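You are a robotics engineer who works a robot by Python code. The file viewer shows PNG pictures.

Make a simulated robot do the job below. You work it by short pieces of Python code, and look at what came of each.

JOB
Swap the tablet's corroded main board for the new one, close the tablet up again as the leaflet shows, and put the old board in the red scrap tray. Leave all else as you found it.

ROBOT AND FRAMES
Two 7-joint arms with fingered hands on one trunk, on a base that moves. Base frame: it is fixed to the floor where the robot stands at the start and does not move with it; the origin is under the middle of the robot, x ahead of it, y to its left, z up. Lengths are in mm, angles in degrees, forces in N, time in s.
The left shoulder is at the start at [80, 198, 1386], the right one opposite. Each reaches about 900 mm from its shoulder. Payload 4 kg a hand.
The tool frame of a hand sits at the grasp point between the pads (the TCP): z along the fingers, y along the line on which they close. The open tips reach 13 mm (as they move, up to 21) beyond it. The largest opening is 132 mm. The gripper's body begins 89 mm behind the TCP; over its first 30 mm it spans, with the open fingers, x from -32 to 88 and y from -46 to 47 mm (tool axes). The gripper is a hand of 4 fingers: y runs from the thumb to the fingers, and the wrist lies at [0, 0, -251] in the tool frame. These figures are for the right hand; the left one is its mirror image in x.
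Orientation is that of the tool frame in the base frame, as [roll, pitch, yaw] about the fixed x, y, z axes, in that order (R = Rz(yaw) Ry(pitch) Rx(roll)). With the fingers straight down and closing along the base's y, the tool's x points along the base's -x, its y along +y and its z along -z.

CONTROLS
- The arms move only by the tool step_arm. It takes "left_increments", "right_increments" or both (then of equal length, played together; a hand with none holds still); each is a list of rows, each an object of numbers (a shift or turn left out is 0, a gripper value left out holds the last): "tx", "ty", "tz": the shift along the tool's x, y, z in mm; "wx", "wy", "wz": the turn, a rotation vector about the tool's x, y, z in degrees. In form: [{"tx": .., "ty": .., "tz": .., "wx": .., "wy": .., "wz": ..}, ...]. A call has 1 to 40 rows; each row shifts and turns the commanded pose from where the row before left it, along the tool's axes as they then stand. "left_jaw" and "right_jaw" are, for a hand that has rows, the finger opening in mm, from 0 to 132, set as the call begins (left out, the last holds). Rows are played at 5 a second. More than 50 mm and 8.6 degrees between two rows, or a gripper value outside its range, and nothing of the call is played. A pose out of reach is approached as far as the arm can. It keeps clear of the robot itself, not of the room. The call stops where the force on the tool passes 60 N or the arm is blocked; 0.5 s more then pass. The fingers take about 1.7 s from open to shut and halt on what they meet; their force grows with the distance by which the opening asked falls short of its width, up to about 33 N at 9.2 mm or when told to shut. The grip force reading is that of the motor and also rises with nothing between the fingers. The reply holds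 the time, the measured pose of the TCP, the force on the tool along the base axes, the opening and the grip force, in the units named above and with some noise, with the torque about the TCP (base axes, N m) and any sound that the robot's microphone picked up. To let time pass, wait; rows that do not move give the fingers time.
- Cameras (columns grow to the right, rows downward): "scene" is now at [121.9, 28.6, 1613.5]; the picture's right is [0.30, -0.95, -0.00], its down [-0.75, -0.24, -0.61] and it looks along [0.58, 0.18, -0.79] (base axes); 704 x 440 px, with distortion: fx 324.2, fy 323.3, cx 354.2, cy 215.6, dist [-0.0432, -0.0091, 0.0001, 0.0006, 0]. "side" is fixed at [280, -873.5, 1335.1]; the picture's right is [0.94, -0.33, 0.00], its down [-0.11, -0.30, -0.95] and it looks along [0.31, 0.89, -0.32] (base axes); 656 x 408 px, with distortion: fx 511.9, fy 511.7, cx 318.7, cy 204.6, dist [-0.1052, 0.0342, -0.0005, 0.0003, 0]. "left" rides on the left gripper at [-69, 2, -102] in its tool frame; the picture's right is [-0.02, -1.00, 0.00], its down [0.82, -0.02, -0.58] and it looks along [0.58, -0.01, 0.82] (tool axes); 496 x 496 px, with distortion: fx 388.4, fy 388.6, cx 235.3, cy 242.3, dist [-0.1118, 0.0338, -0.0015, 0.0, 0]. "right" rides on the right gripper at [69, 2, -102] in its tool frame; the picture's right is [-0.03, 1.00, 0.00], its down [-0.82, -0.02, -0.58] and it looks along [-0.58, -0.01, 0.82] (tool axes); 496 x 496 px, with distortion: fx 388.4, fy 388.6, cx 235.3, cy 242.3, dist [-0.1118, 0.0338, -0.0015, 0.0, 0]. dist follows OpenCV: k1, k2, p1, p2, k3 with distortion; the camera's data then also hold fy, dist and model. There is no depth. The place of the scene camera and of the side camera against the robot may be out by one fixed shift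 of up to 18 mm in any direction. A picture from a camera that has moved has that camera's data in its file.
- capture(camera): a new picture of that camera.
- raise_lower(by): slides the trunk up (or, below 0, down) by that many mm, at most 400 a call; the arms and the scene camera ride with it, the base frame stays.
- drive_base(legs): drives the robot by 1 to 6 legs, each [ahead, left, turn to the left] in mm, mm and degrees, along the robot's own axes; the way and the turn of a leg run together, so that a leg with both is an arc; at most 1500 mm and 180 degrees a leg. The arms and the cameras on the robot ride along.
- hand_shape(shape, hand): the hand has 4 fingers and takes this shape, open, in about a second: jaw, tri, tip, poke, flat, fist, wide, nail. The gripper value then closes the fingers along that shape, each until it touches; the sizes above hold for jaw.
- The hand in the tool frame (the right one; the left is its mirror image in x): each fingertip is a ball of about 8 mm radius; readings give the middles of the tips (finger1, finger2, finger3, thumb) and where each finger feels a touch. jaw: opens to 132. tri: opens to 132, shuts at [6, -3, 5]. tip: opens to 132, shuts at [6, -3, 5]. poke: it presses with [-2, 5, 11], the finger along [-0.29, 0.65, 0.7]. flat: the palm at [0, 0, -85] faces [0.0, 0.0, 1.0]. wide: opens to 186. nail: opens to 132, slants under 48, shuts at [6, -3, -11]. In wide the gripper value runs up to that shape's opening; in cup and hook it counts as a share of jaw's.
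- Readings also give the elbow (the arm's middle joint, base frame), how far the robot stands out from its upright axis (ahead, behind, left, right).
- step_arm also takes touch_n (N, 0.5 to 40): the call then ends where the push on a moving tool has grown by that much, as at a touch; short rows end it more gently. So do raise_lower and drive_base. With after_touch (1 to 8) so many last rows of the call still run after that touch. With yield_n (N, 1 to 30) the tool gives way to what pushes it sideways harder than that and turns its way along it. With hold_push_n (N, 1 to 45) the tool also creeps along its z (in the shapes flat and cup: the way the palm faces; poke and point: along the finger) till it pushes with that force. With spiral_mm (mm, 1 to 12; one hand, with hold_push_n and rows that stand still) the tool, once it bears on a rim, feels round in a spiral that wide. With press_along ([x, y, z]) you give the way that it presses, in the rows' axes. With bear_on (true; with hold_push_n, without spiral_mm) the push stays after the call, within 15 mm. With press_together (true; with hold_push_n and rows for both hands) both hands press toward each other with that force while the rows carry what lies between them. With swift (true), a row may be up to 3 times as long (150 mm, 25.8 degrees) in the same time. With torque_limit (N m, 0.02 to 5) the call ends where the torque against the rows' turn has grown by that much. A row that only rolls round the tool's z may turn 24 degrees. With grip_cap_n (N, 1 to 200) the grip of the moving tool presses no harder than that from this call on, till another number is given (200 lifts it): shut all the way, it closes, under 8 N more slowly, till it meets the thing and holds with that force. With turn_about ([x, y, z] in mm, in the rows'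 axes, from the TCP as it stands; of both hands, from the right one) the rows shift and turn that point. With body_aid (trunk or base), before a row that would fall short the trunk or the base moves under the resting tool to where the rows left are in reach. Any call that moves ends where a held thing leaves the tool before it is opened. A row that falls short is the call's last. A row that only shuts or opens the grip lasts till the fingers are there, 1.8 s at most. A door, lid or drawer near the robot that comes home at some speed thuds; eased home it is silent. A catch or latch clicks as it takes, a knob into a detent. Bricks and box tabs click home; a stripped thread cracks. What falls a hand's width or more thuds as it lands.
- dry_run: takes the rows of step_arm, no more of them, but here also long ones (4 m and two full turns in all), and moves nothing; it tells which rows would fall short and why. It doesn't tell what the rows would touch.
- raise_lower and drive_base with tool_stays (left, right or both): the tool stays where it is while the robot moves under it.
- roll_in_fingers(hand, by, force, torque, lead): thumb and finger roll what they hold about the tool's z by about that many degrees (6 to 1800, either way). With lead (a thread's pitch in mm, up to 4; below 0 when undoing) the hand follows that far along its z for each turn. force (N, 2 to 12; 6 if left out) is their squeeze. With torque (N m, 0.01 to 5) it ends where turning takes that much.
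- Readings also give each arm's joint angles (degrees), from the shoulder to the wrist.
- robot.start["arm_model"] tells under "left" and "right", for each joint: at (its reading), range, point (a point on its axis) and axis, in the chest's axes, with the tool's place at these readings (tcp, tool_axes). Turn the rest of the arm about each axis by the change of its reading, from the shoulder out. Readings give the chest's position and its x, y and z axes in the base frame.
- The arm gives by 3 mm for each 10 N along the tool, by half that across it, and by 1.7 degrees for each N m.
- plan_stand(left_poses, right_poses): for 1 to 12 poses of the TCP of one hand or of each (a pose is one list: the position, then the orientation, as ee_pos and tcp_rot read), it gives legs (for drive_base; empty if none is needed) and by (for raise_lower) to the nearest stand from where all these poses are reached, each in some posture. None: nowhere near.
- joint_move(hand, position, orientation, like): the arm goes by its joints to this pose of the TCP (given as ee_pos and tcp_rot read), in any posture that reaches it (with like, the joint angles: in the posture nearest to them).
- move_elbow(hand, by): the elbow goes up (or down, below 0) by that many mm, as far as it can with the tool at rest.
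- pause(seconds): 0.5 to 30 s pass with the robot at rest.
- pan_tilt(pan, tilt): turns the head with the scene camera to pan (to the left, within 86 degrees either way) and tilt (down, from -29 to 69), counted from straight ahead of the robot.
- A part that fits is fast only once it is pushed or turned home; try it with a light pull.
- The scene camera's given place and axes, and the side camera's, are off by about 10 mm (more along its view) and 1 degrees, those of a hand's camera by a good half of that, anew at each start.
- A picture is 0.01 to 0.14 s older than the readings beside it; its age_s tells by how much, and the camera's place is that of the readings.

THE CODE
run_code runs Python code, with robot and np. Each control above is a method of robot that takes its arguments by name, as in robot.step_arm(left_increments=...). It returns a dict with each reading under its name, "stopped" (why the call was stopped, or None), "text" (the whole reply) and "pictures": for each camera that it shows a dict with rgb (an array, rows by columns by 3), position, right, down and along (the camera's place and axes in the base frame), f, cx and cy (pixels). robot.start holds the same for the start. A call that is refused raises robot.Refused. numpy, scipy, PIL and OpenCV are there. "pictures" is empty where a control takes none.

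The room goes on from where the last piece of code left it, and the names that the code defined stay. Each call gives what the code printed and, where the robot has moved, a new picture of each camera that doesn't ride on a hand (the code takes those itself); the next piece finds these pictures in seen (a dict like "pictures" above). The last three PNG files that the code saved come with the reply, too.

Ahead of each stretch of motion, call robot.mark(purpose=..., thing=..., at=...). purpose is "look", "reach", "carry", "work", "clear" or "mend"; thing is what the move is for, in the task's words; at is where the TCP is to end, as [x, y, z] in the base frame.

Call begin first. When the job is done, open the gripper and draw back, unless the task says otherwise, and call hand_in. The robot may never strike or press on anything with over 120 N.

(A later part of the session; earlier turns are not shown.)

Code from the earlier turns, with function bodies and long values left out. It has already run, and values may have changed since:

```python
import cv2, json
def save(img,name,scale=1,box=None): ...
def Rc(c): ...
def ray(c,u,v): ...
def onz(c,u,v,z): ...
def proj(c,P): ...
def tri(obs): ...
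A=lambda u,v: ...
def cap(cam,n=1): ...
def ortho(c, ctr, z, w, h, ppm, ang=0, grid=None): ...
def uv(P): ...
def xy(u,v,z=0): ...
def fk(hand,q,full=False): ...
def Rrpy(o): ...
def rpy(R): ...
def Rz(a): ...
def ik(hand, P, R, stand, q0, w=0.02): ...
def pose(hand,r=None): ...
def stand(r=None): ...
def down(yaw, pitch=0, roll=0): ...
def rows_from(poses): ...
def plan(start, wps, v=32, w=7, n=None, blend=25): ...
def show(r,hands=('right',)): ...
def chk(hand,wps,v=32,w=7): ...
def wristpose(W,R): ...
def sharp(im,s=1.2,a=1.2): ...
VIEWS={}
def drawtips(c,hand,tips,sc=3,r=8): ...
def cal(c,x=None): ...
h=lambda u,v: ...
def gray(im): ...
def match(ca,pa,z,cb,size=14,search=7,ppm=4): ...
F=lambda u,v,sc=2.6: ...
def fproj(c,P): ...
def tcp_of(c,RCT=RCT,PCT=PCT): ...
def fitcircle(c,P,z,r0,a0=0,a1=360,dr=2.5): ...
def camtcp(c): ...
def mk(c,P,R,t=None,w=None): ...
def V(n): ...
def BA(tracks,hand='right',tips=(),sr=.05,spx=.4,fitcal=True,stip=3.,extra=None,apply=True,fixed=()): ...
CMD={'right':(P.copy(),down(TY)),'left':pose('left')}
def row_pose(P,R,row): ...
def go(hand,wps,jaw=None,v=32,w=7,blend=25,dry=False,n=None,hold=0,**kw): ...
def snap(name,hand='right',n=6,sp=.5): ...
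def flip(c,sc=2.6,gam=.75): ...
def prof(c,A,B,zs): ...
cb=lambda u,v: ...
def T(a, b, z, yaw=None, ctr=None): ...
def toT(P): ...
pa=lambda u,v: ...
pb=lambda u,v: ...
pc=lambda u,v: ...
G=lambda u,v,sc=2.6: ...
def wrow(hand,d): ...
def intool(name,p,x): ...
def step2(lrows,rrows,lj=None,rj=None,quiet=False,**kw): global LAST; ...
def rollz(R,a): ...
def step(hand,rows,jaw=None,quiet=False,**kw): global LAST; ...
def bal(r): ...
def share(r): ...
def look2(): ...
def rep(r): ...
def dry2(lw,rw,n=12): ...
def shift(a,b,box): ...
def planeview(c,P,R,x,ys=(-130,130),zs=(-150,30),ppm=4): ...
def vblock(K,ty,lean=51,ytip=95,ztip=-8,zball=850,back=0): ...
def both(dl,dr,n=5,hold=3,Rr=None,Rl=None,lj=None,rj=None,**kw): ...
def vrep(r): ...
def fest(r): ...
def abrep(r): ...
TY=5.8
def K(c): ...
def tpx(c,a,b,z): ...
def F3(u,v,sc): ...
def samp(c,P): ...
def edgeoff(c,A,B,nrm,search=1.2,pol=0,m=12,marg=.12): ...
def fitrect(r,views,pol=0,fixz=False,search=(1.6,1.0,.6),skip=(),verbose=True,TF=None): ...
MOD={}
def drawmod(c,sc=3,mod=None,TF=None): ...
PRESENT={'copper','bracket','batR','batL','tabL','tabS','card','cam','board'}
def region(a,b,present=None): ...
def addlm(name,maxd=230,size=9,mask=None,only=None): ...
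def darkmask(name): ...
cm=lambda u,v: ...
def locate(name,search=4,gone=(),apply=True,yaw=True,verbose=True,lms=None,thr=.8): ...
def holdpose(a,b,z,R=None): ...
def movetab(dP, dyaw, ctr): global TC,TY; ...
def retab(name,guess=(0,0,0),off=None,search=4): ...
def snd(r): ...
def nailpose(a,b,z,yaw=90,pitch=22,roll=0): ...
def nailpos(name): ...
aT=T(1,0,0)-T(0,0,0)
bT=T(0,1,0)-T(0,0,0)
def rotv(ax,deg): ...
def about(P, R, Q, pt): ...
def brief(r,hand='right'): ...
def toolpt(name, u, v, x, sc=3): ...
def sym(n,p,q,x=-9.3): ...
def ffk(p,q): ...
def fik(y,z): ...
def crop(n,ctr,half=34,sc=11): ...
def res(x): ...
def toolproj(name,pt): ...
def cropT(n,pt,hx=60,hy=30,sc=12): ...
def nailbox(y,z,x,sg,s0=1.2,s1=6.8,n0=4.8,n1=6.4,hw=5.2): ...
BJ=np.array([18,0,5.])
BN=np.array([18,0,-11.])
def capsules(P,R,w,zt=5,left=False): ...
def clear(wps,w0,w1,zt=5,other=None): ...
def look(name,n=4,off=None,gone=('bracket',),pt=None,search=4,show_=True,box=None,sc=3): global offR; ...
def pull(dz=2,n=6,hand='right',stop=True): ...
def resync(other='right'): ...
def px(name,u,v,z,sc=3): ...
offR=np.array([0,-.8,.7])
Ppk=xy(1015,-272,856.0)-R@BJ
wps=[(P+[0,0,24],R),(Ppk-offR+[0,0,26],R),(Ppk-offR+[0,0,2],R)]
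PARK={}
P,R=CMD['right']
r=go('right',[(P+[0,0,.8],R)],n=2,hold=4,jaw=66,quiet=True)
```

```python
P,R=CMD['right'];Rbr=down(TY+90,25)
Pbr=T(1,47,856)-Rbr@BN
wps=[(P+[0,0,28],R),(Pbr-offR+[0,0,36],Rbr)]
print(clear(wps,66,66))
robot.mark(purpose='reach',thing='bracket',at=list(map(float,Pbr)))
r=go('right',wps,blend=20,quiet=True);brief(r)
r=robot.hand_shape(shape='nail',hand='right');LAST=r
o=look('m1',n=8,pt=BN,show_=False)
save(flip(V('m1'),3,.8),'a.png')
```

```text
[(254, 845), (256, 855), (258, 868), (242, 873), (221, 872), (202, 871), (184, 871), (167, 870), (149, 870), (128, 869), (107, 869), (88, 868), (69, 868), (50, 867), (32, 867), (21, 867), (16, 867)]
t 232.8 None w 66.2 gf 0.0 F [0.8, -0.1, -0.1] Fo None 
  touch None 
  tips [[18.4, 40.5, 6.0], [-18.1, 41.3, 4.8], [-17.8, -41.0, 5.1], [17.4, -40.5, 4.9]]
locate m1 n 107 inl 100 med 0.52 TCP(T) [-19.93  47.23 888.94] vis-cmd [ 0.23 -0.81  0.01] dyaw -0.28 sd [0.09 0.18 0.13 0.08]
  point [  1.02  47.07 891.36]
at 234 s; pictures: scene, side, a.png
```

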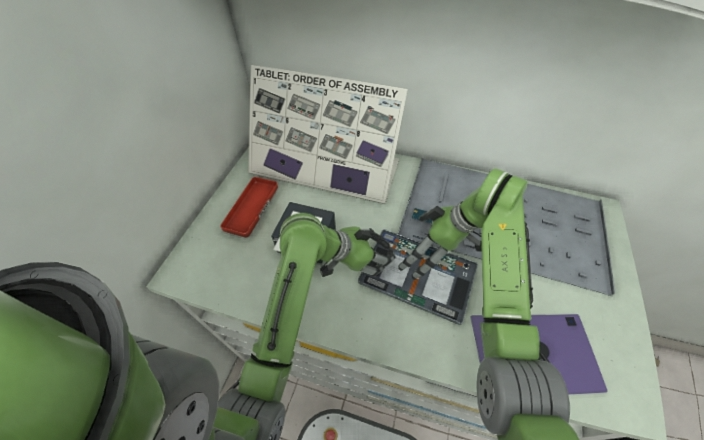

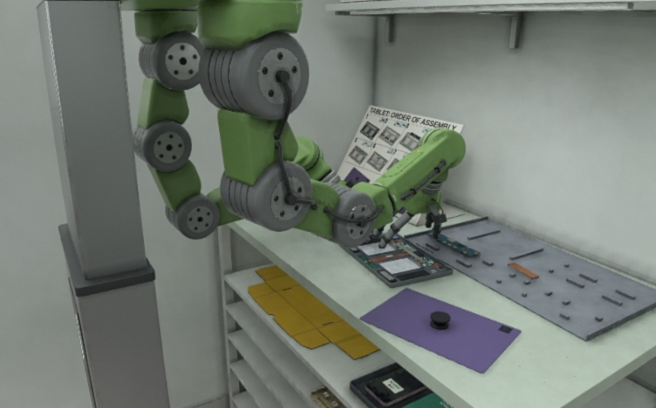

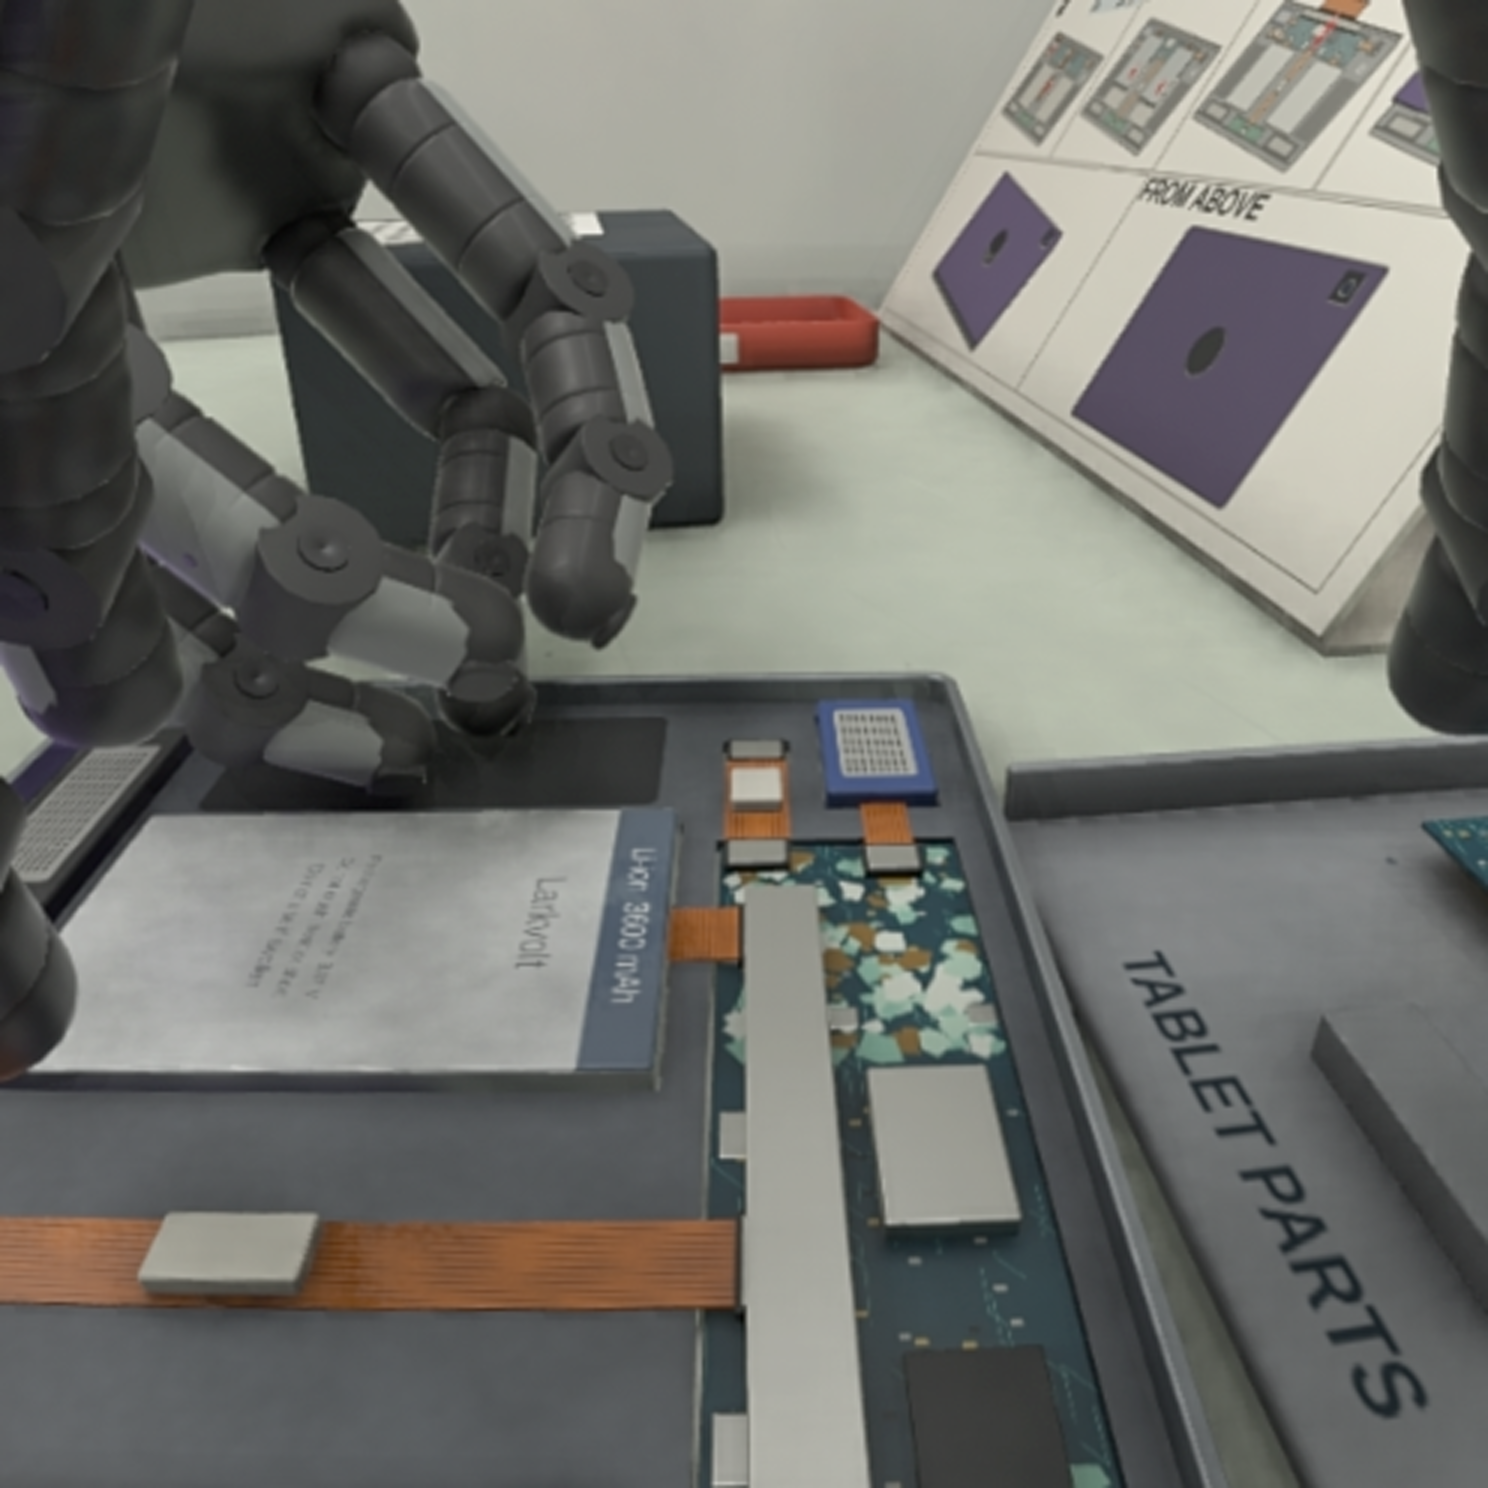

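```python
offR=o.copy()
for lab,pts,z in [('can',[(866,1066),(988,1064),(884,1226),(1020,1220)],847.2),('can base',[(886,1240),(1019,1234)],845),('chip',[(905,1353),(1043,1346)],846),('br',[(744,885),(818,885),(748,1400),(863,1400)],849.2),('pad',[(719,1112),(719,1157),(713,1414),(830,1008),(857,1028),(966,1005),(995,1025)],845.2)]:
    print(lab,[list(np.round(toT(px('m1',*p,z))[:2],1)) for p in pts])
save(ortho(V('m1'),T(-25,50,0),846,130,70,10,ang=TY,grid=10),'a.png')
```

```text
can [[np.float64(-26.3), np.float64(55.7)], [np.float64(-26.1), np.float64(70.0)], [np.float64(-3.9), np.float64(55.5)], [np.float64(-4.0), np.float64(69.4)]]
can base [[np.float64(-3.8), np.float64(55.8)], [np.float64(-4.0), np.float64(69.5)]]
chip [[np.float64(9.5), np.float64(56.2)], [np.float64(9.4), np.float64(69.1)]]
br [[np.float64(-59.7), np.float64(41.5)], [np.float64(-59.3), np.float64(51.9)], [np.float64(15.5), np.float64(41.8)], [np.float64(15.8), np.float64(51.7)]]
pad [[np.float64(-21.6), np.float64(38.6)], [np.float64(-15.1), np.float64(38.7)], [np.float64(14.4), np.float64(38.6)], [np.float64(-38.6), np.float64(52.3)], [np.float64(-34.9), np.float64(55.4)], [np.float64(-38.5), np.float64(69.6)], [np.float64(-34.7), np.float64(72.6)]]
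at 234 s; pictures: a.png
```

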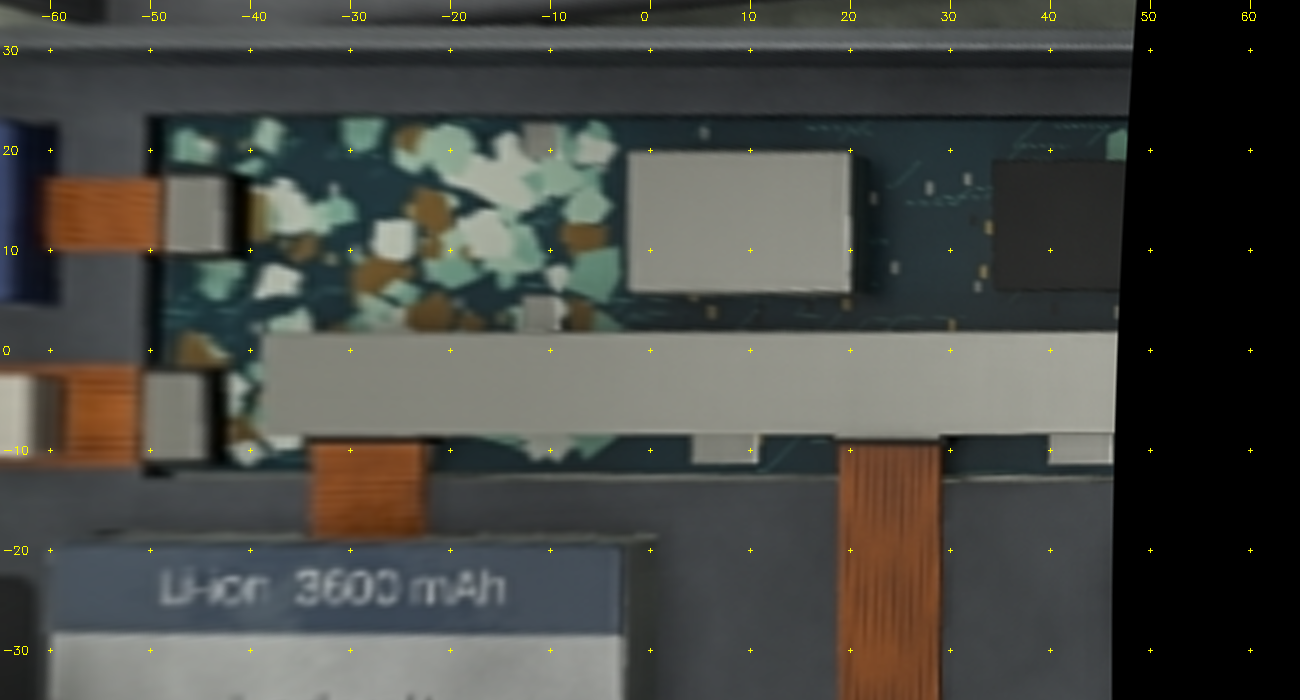

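```python
MOD['can']=np.array([-26.1,-3.95,55.6,69.6,847.2]);MOD['chip']=np.array([9.5,22.5,56.1,69.1,846.0]);PRESENT|={'can','chip'}
BRSEAT=MOD['bracket'].copy()
Pbr=T(6,46.75,856.0)-Rbr@BN
robot.mark(purpose='reach',thing='bracket',at=list(map(float,Pbr)))
P,R=CMD['right']
r=go('right',[(Pbr-offR+[0,0,24],Rbr),(Pbr-offR+[0,0,5],Rbr)],n=10,hold=1,jaw=6,grip_cap_n=10,quiet=True);brief(r)
o=look('m2',pt=BN,box=(0,500,1488,1488))
```

```text
t 236.5 None w 8.0 gf 0.5 F [-0.1, -0.2, 0.2] Fo None 
  touch None 
  tips [[17.9, 9.7, -10.7], [-18.4, 9.7, -11.3], [-17.5, -10.1, -10.7], [18.3, -14.8, -11.1]]
locate m2 n 51 inl 34 med 0.55 TCP(T) [-16.26  46.9  858.48] vis-cmd [ 0.27  0.5  -0.15] dyaw -0.03 sd [0.06 0.23 0.12 0.05]
  point [  4.69  46.8  860.89]
at 236 s; pictures: scene, side, a.png
```

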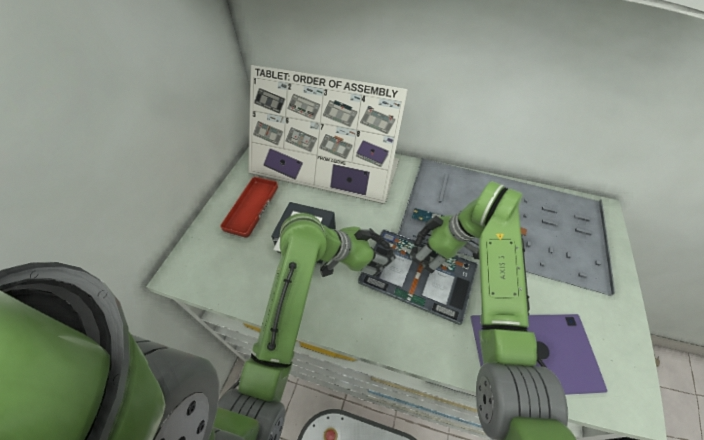

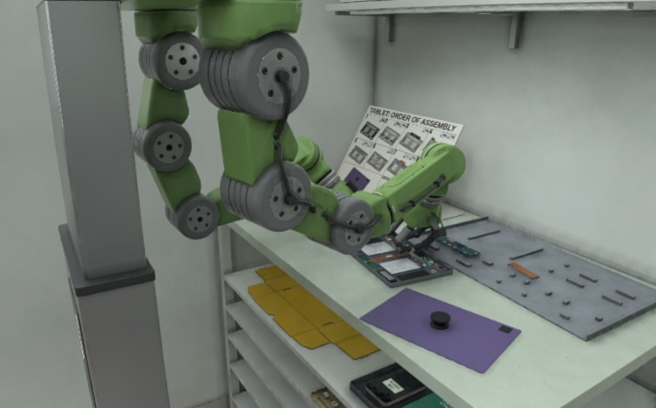

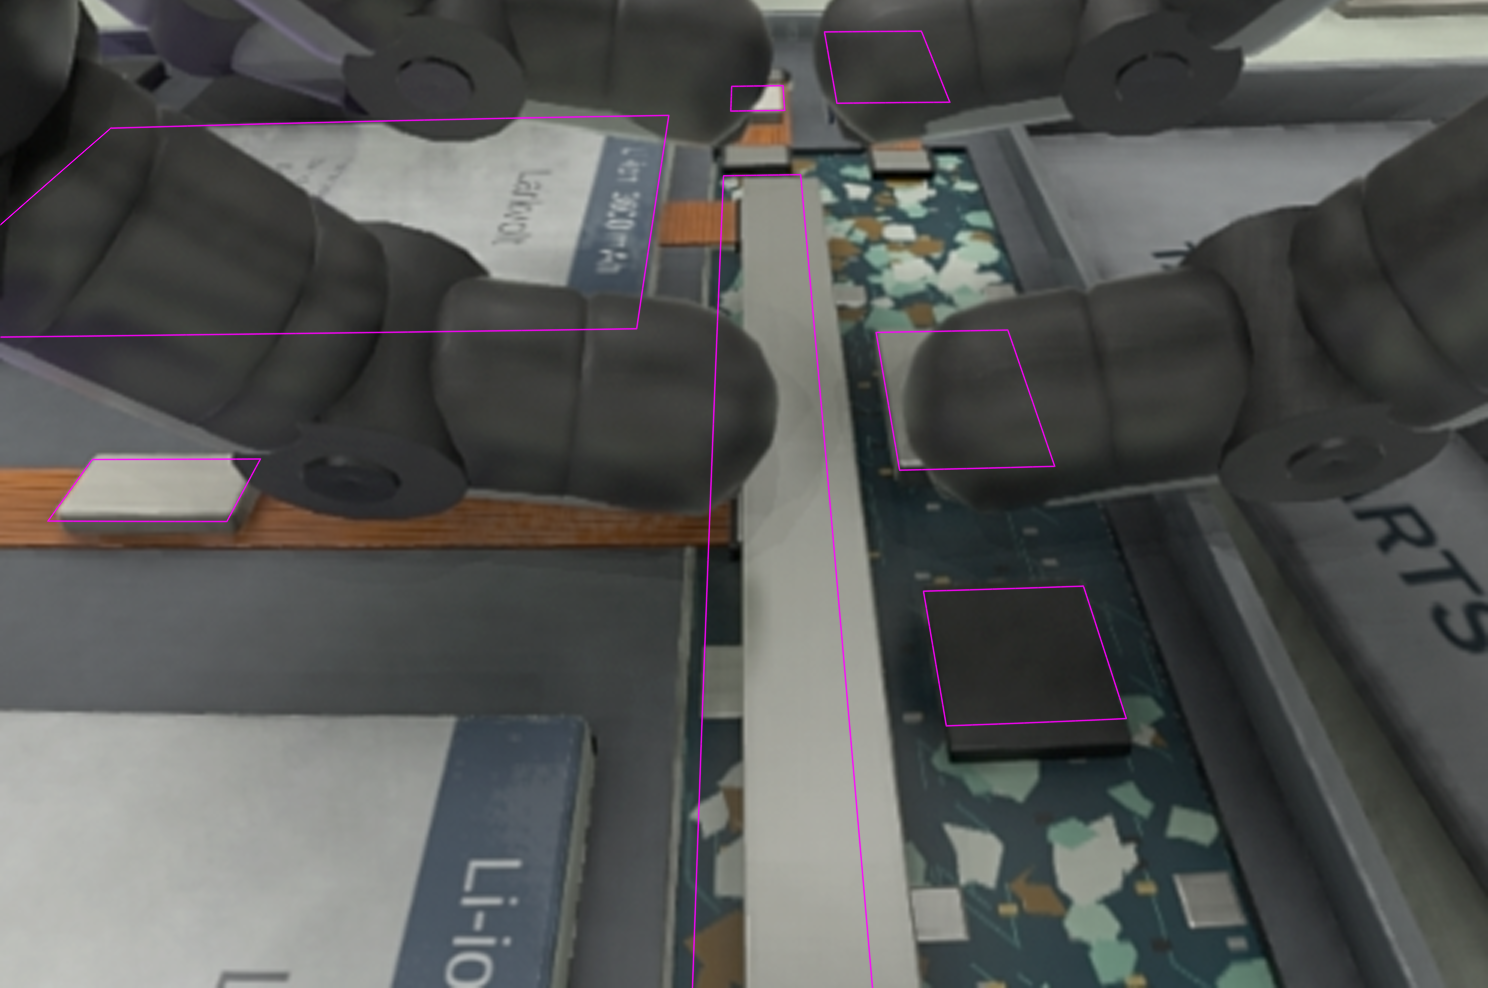

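```python
def tipsvis(name,z=-11,x=18,thr=None):
    # inner silhouette of the two balls of one pair, as tool y of their middles
    out=[]
    g=cv2.GaussianBlur(VIEWS[name]['rgb'].astype(np.float32),(0,0),.6)
    ys=np.linspace(-45,45,451);p=toolproj(name,np.c_[np.full(451,x),ys,np.full(451,z)]).astype(np.float32)
    return ys,cv2.remap(g,p[None,:,0],p[None,:,1],cv2.INTER_LINEAR)[0]
snap('m3','right',3);VIEWS['m3']['P']=VIEWS['m2']['P'].copy()
im,f=cropT('m3',[18,0,-11],hx=70,hy=30,sc=10)
for y in range(-12,13,2):
    q=f([18,y,-11])[0];cv2.line(im,(int(q[0]),int(q[1])-15),(int(q[0]),int(q[1])+15),(255,255,0),1);cv2.putText(im,str(y),(int(q[0])-8,int(q[1])-20),0,.5,(255,255,0),1)
save(im,'a.png')
```

```text
at 236 s; pictures: a.png
```

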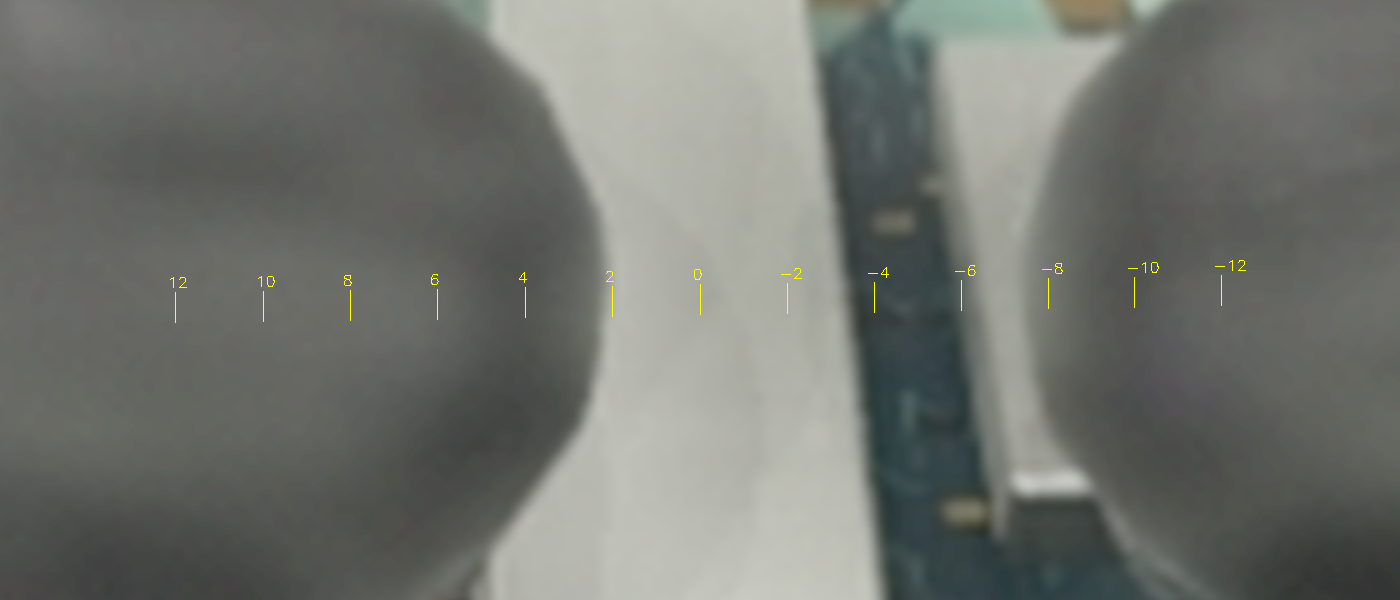

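```python
offR=o.copy()
Pbr=T(6,46.75,856.0)-Rbr@BN
r=go('right',[(Pbr-offR,Rbr)],n=6,hold=2,jaw=9.5,quiet=True);brief(r)
o=look('m4',pt=BN,box=(0,500,1488,1488))
```

```text
t 238.9 None w 8.7 gf 0.1 F [-0.19, 0.06, 0.03] Fo [-2.73, -4.39, 14.71] 
  touch None 
  tips [[18.1, 13.0, -10.8], [-18.8, 13.4, -10.7], [-18.2, -12.6, -11.5], [17.7, -13.7, -11.2]]
locate m4 n 52 inl 28 med 0.65 TCP(T) [-13.88  46.07 853.78] vis-cmd [-0.32 -0.64 -0.01] dyaw 0.25 sd [0.03 0.05 0.06 0.03]
  point [  7.08  46.08 856.18]
at 239 s; pictures: scene, side, a.png
```

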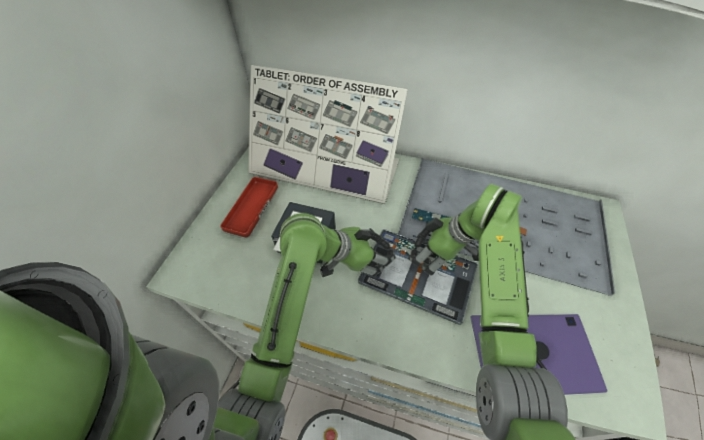

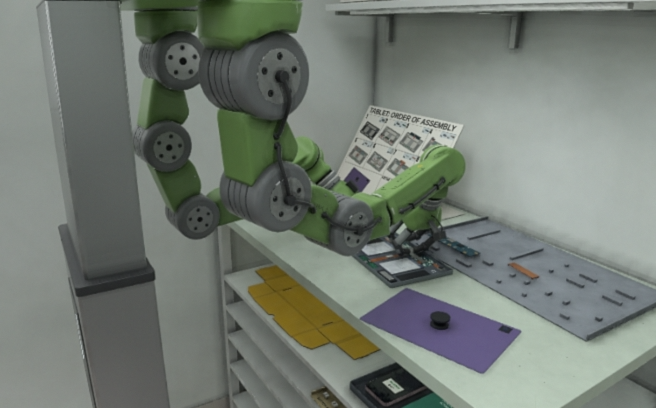

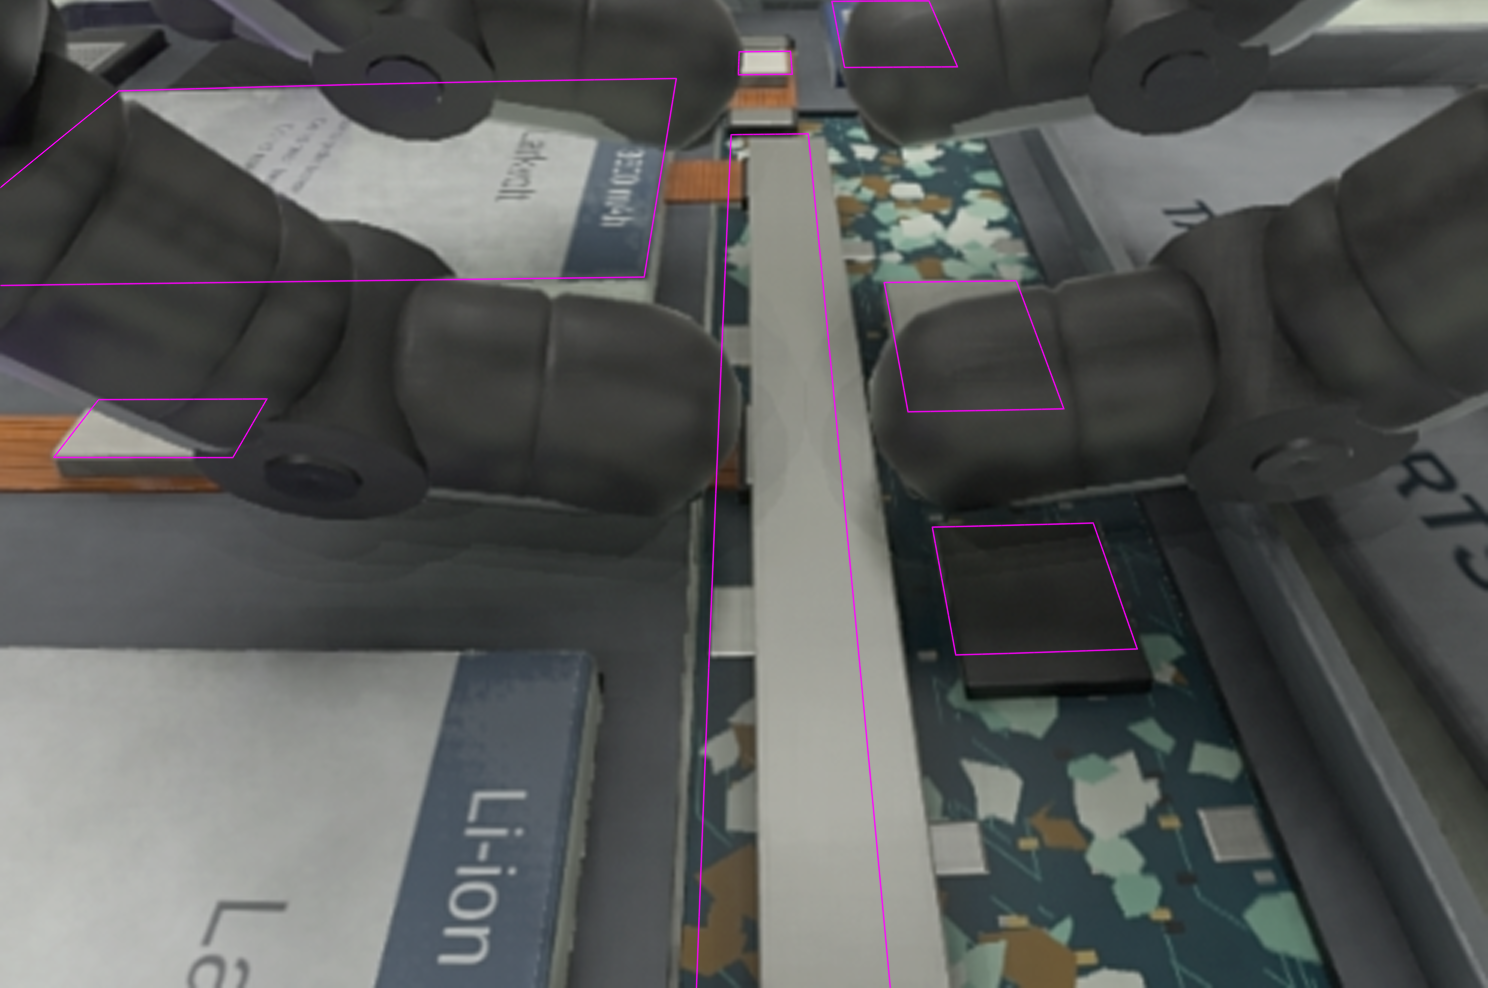

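```python
P,R=CMD['right']
r=go('right',[(P+bT*.6-aT*1.+[0,0,-1.1],R)],n=1,hold=2,quiet=True);brief(r)
r=step('right',[{'tz':0.}]*5,jaw=0,grip_cap_n=10,quiet=True);brief(r)
o=look('m5',pt=BN,box=(0,500,1488,1488))
```

```text
t 239.6 None w 8.7 gf 0.0 F [0.42, 0.2, 0.19] Fo [-3.48, -4.27, 15.1] 
  touch None 
  tips [[18.1, 13.0, -10.8], [-18.8, 13.4, -10.7], [-18.2, -12.6, -11.5], [17.7, -13.7, -11.2]]
t 241.0 None w 0.9 gf 10.3 F [-1.84, -0.67, 0.93] Fo [-2.45, -4.56, 14.23] 
  touch [[18.6, 6.4, -3.5], None, None, [21.2, -4.2, -3.5]] 
  tips [[18.1, 10.9, -10.2], [-17.9, 5.9, -12.0], [-17.4, -6.0, -11.6], [17.9, -8.8, -11.0]]
  >> heard: snap
locate m5 n 33 inl 25 med 0.37 TCP(T) [-14.83  45.36 853.13] vis-cmd [-1.62 -0.79  0.44] dyaw 0.17 sd [0.03 0.06 0.06 0.04]
  point [  6.13  45.34 855.53]
at 241 s; pictures: scene, side, a.png
```

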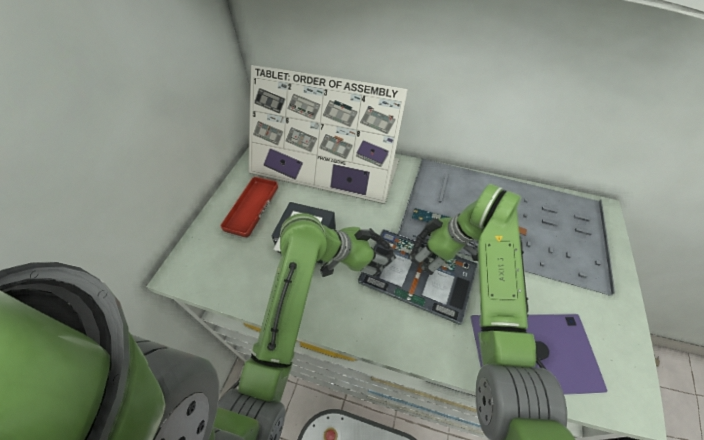

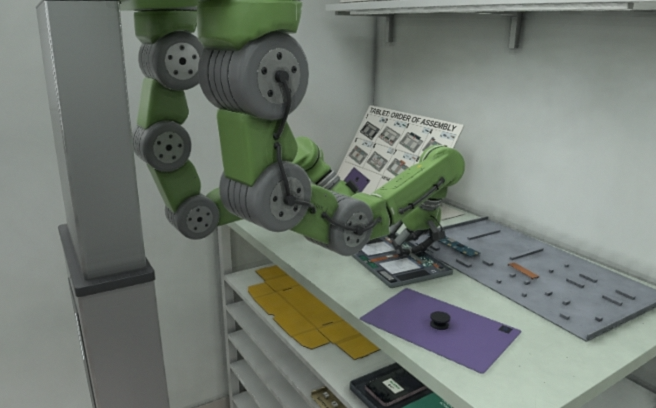

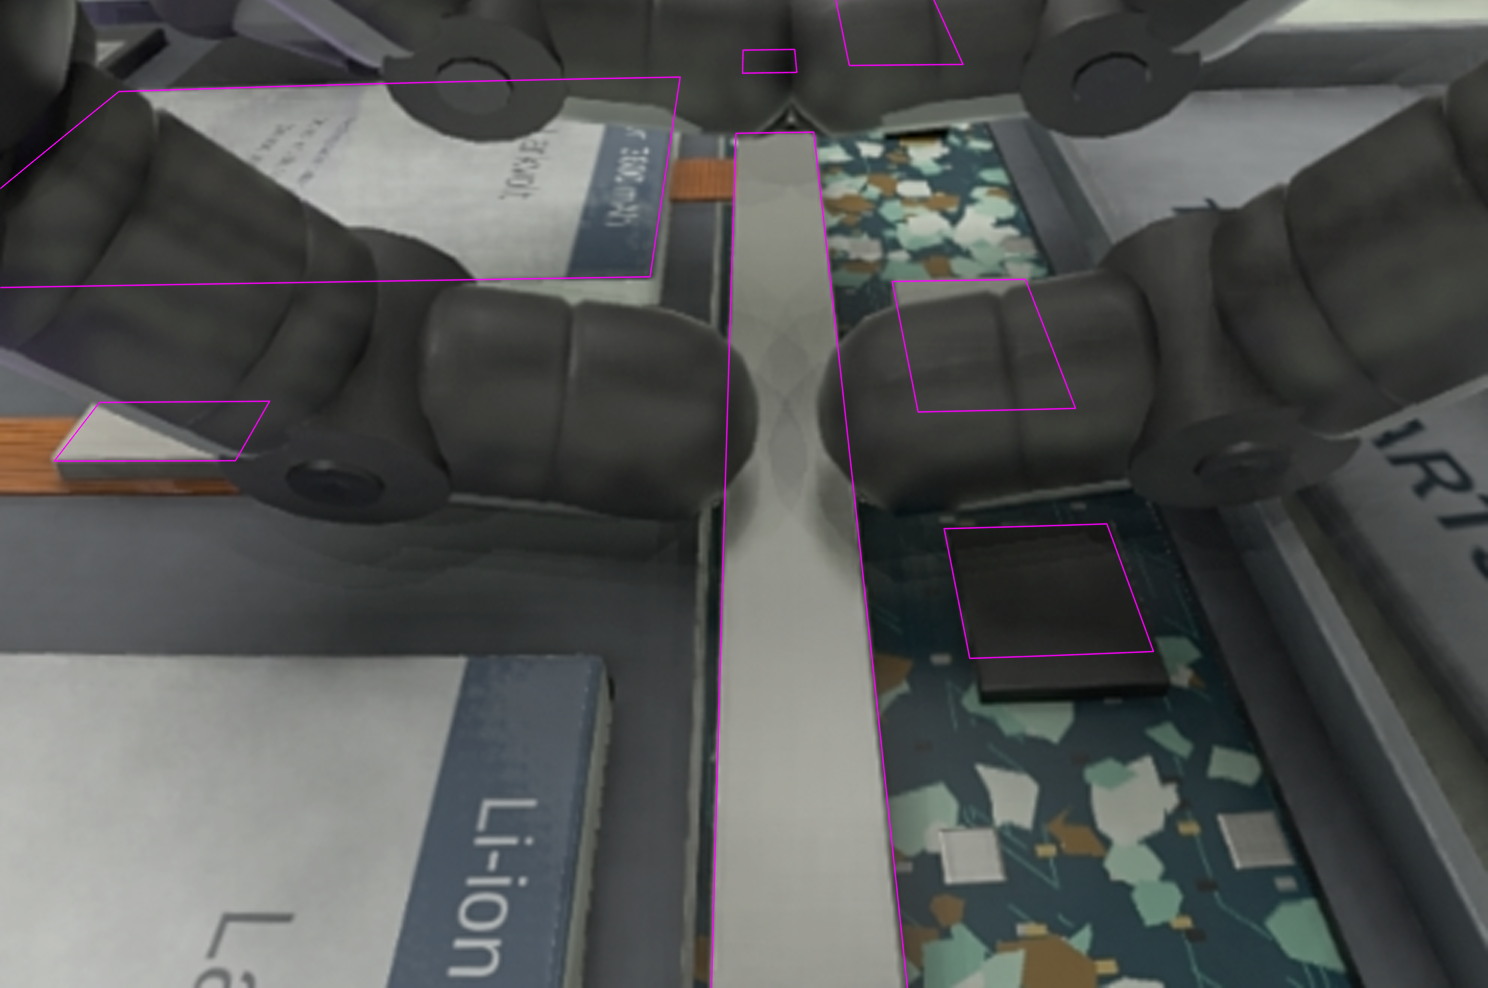

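```python
robot.mark(purpose='work',thing='bracket',at=list(map(float,CMD['right'][0]+[0,0,10])))
r=pull(2.5,4)
o=look('m6',pt=BN,box=(0,500,1488,1488))
```

```text
z+2.5 t 241.7 None w 0.4 gf 9.9 F [-3.24, -1.47, -2.66] Fo [-2.48, -3.89, 14.57] 
  touch [[19.0, 6.3, -2.3], None, None, [21.2, -3.7, -3.5]] 
  tips [[18.1, 10.9, -10.2], [-17.9, 5.9, -12.0], [-17.4, -6.0, -11.6], [18.8, -8.7, -10.3]]
  z+5.0 t 242.4 None w 0.1 gf 9.7 F [-0.04, 0.3, 0.04] Fo [-2.47, -4.3, 14.76] 
  touch [[20.5, 6.5, -2.3], None, None, [19.5, -3.9, -2.9]] 
  tips [[17.6, 11.4, -10.2], [-17.9, 5.9, -12.0], [-17.4, -6.0, -11.6], [18.8, -8.7, -10.3]]
  >> heard: pop
locate m6 n 40 inl 30 med 0.71 TCP(T) [-15.03  47.43 858.43] vis-cmd [ 0.42 -0.42  0.74] dyaw -0.01 sd [0.05 0.1  0.08 0.05]
  point [  5.93  47.34 860.8 ]
at 242 s; pictures: scene, side, a.png
```

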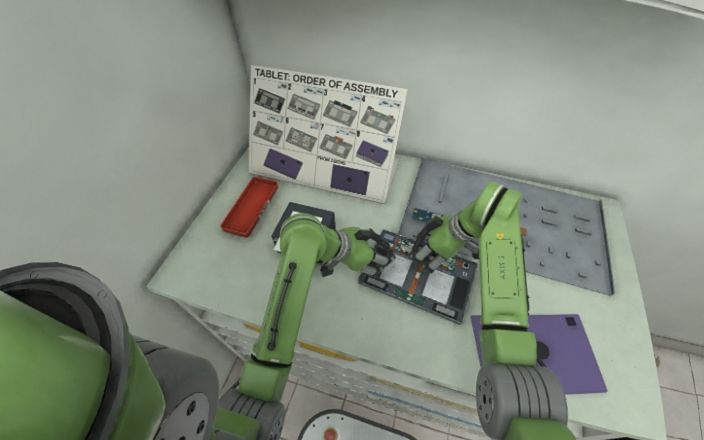

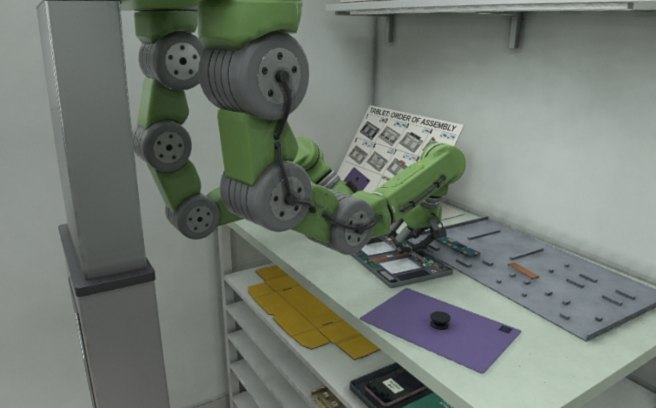

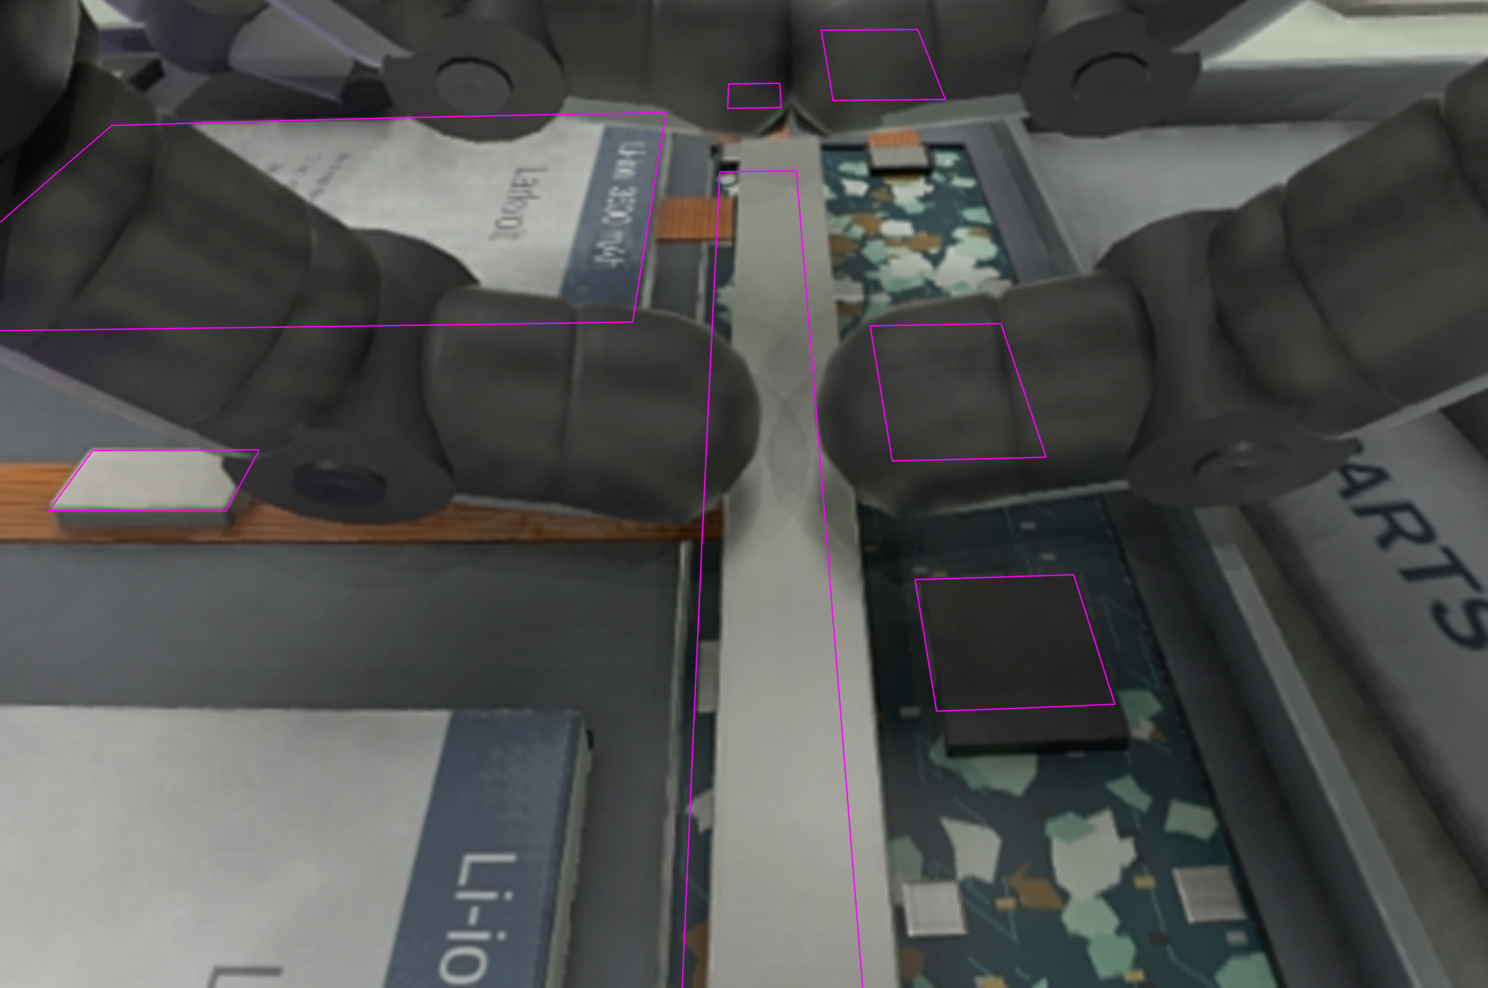

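```python
offR=np.array([.3,-.4,.3])
P,R=CMD['right']
Ppk=xy(648,-55,851.8)-R@BN
wps=[(P+[0,0,18],R),(Ppk-offR+[0,0,28],R),(Ppk-offR+[0,0,2],R)]
print(clear(wps,2,2,-11))
robot.mark(purpose='carry',thing='bracket',at=list(map(float,Ppk)))
if go('right',wps,v=25,dry=True):
    r=go('right',wps,v=25,blend=15,hold=2,quiet=True);brief(r)
    PRESENT.discard('bracket')
    snap('m7','right',4);VIEWS['m7']['P']+=offR
    save(flip(V('m7'),2,.8),'a.png')
```

```text
[(33, 850), (34, 859), (32, 867), (26, 868), (25, 869), (28, 869), (33, 869), (44, 869), (60, 869), (78, 865), (81, 852), (80, 844)]
13 rows: every row is in reach
t 245.5 None w 0.1 gf 10.0 F [0.04, 0.05, -0.33] Fo [-0.92, -3.66, 13.08] 
  touch [[19.4, 5.7, -1.4], None, None, [20.1, -3.8, -2.7]] 
  tips [[17.6, 11.4, -10.2], [-17.9, 5.9, -12.0], [-17.4, -6.0, -11.6], [18.8, -8.7, -10.3]]
at 246 s; pictures: scene, side, a.png
```

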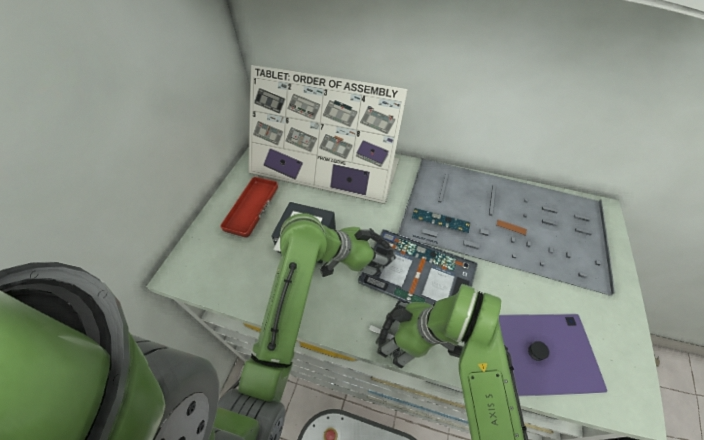

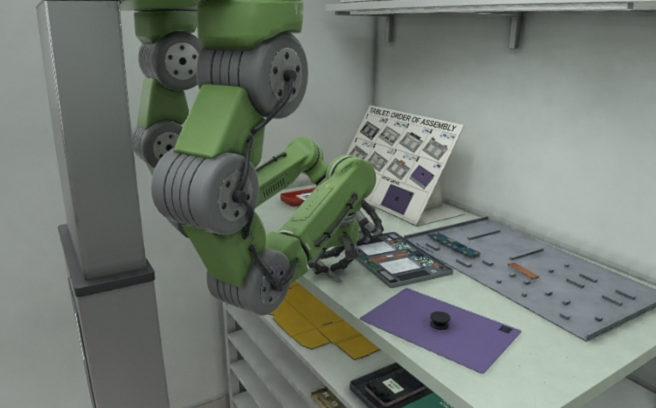

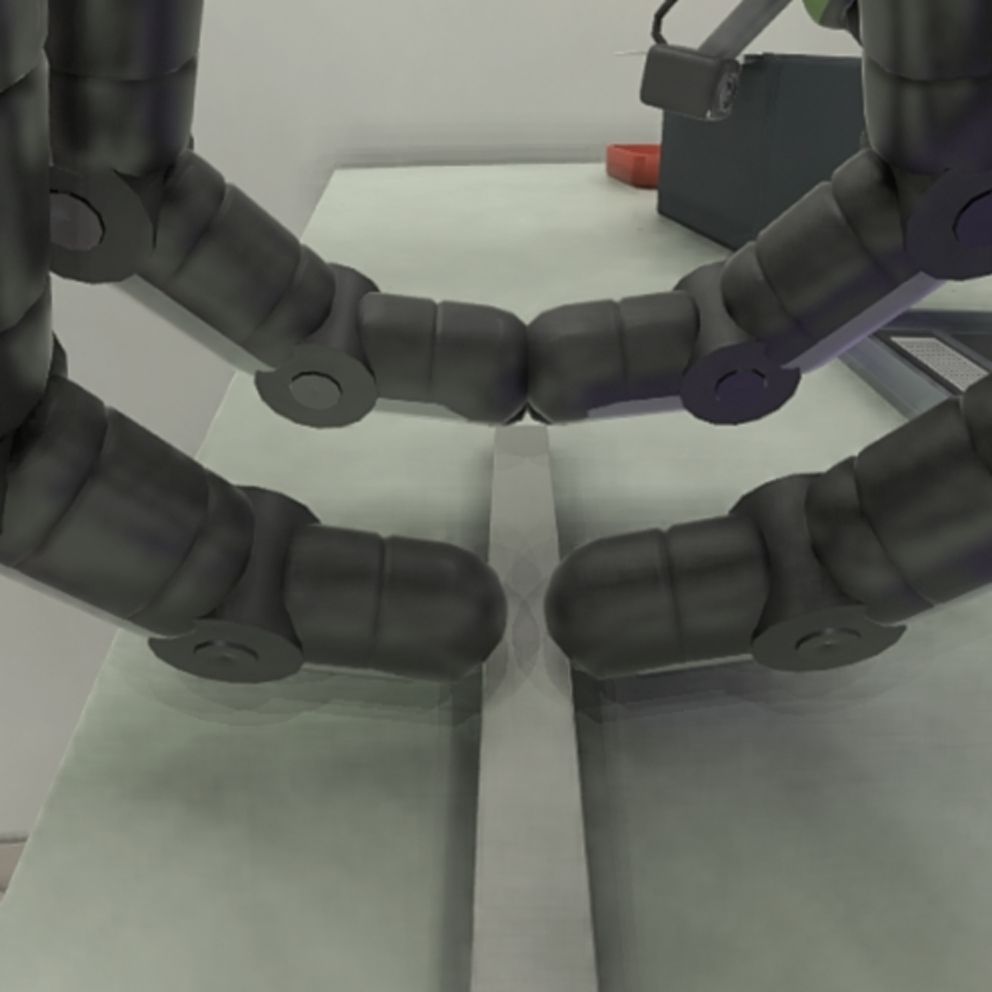

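```python
print(LAST['right_elbow'],LAST['right_joint angles'])
P,R=CMD['right']
r=go('right',[(P+[0,0,-2.4],R)],n=3,hold=3,quiet=True);brief(r)
if r['right_mean force'][2]<1.0:
    P,R=CMD['right'];r=go('right',[(P+[0,0,-1.2],R)],n=1,hold=3,quiet=True);brief(r)
```

```text
[414.4, -190.0, 1001.0] [-26.1, -36.0, 49.8, 98.2, 159.8, 120.3, -2.5]
t 246.8 None w 0.1 gf 10.3 F [0.16, -0.11, 0.23] Fo [-1.26, -3.6, 13.54] 
  touch [[19.9, 5.8, -2.2], None, None, [20.9, -4.3, -3.1]] 
  tips [[17.6, 10.8, -10.1], [-17.9, 5.9, -12.0], [-17.4, -6.0, -11.6], [18.8, -8.7, -10.3]]
t 247.7 None w 0.3 gf 10.2 F [-1.32, 0.07, 4.09] Fo [-0.59, -3.19, 13.26] 
  touch [[19.9, 6.1, -2.5], None, None, [19.5, -3.6, -3.2]] 
  tips [[17.6, 10.8, -10.1], [-17.9, 5.9, -12.0], [-17.4, -6.0, -11.6], [18.8, -8.7, -10.3]]
at 248 s; pictures: scene, side
```

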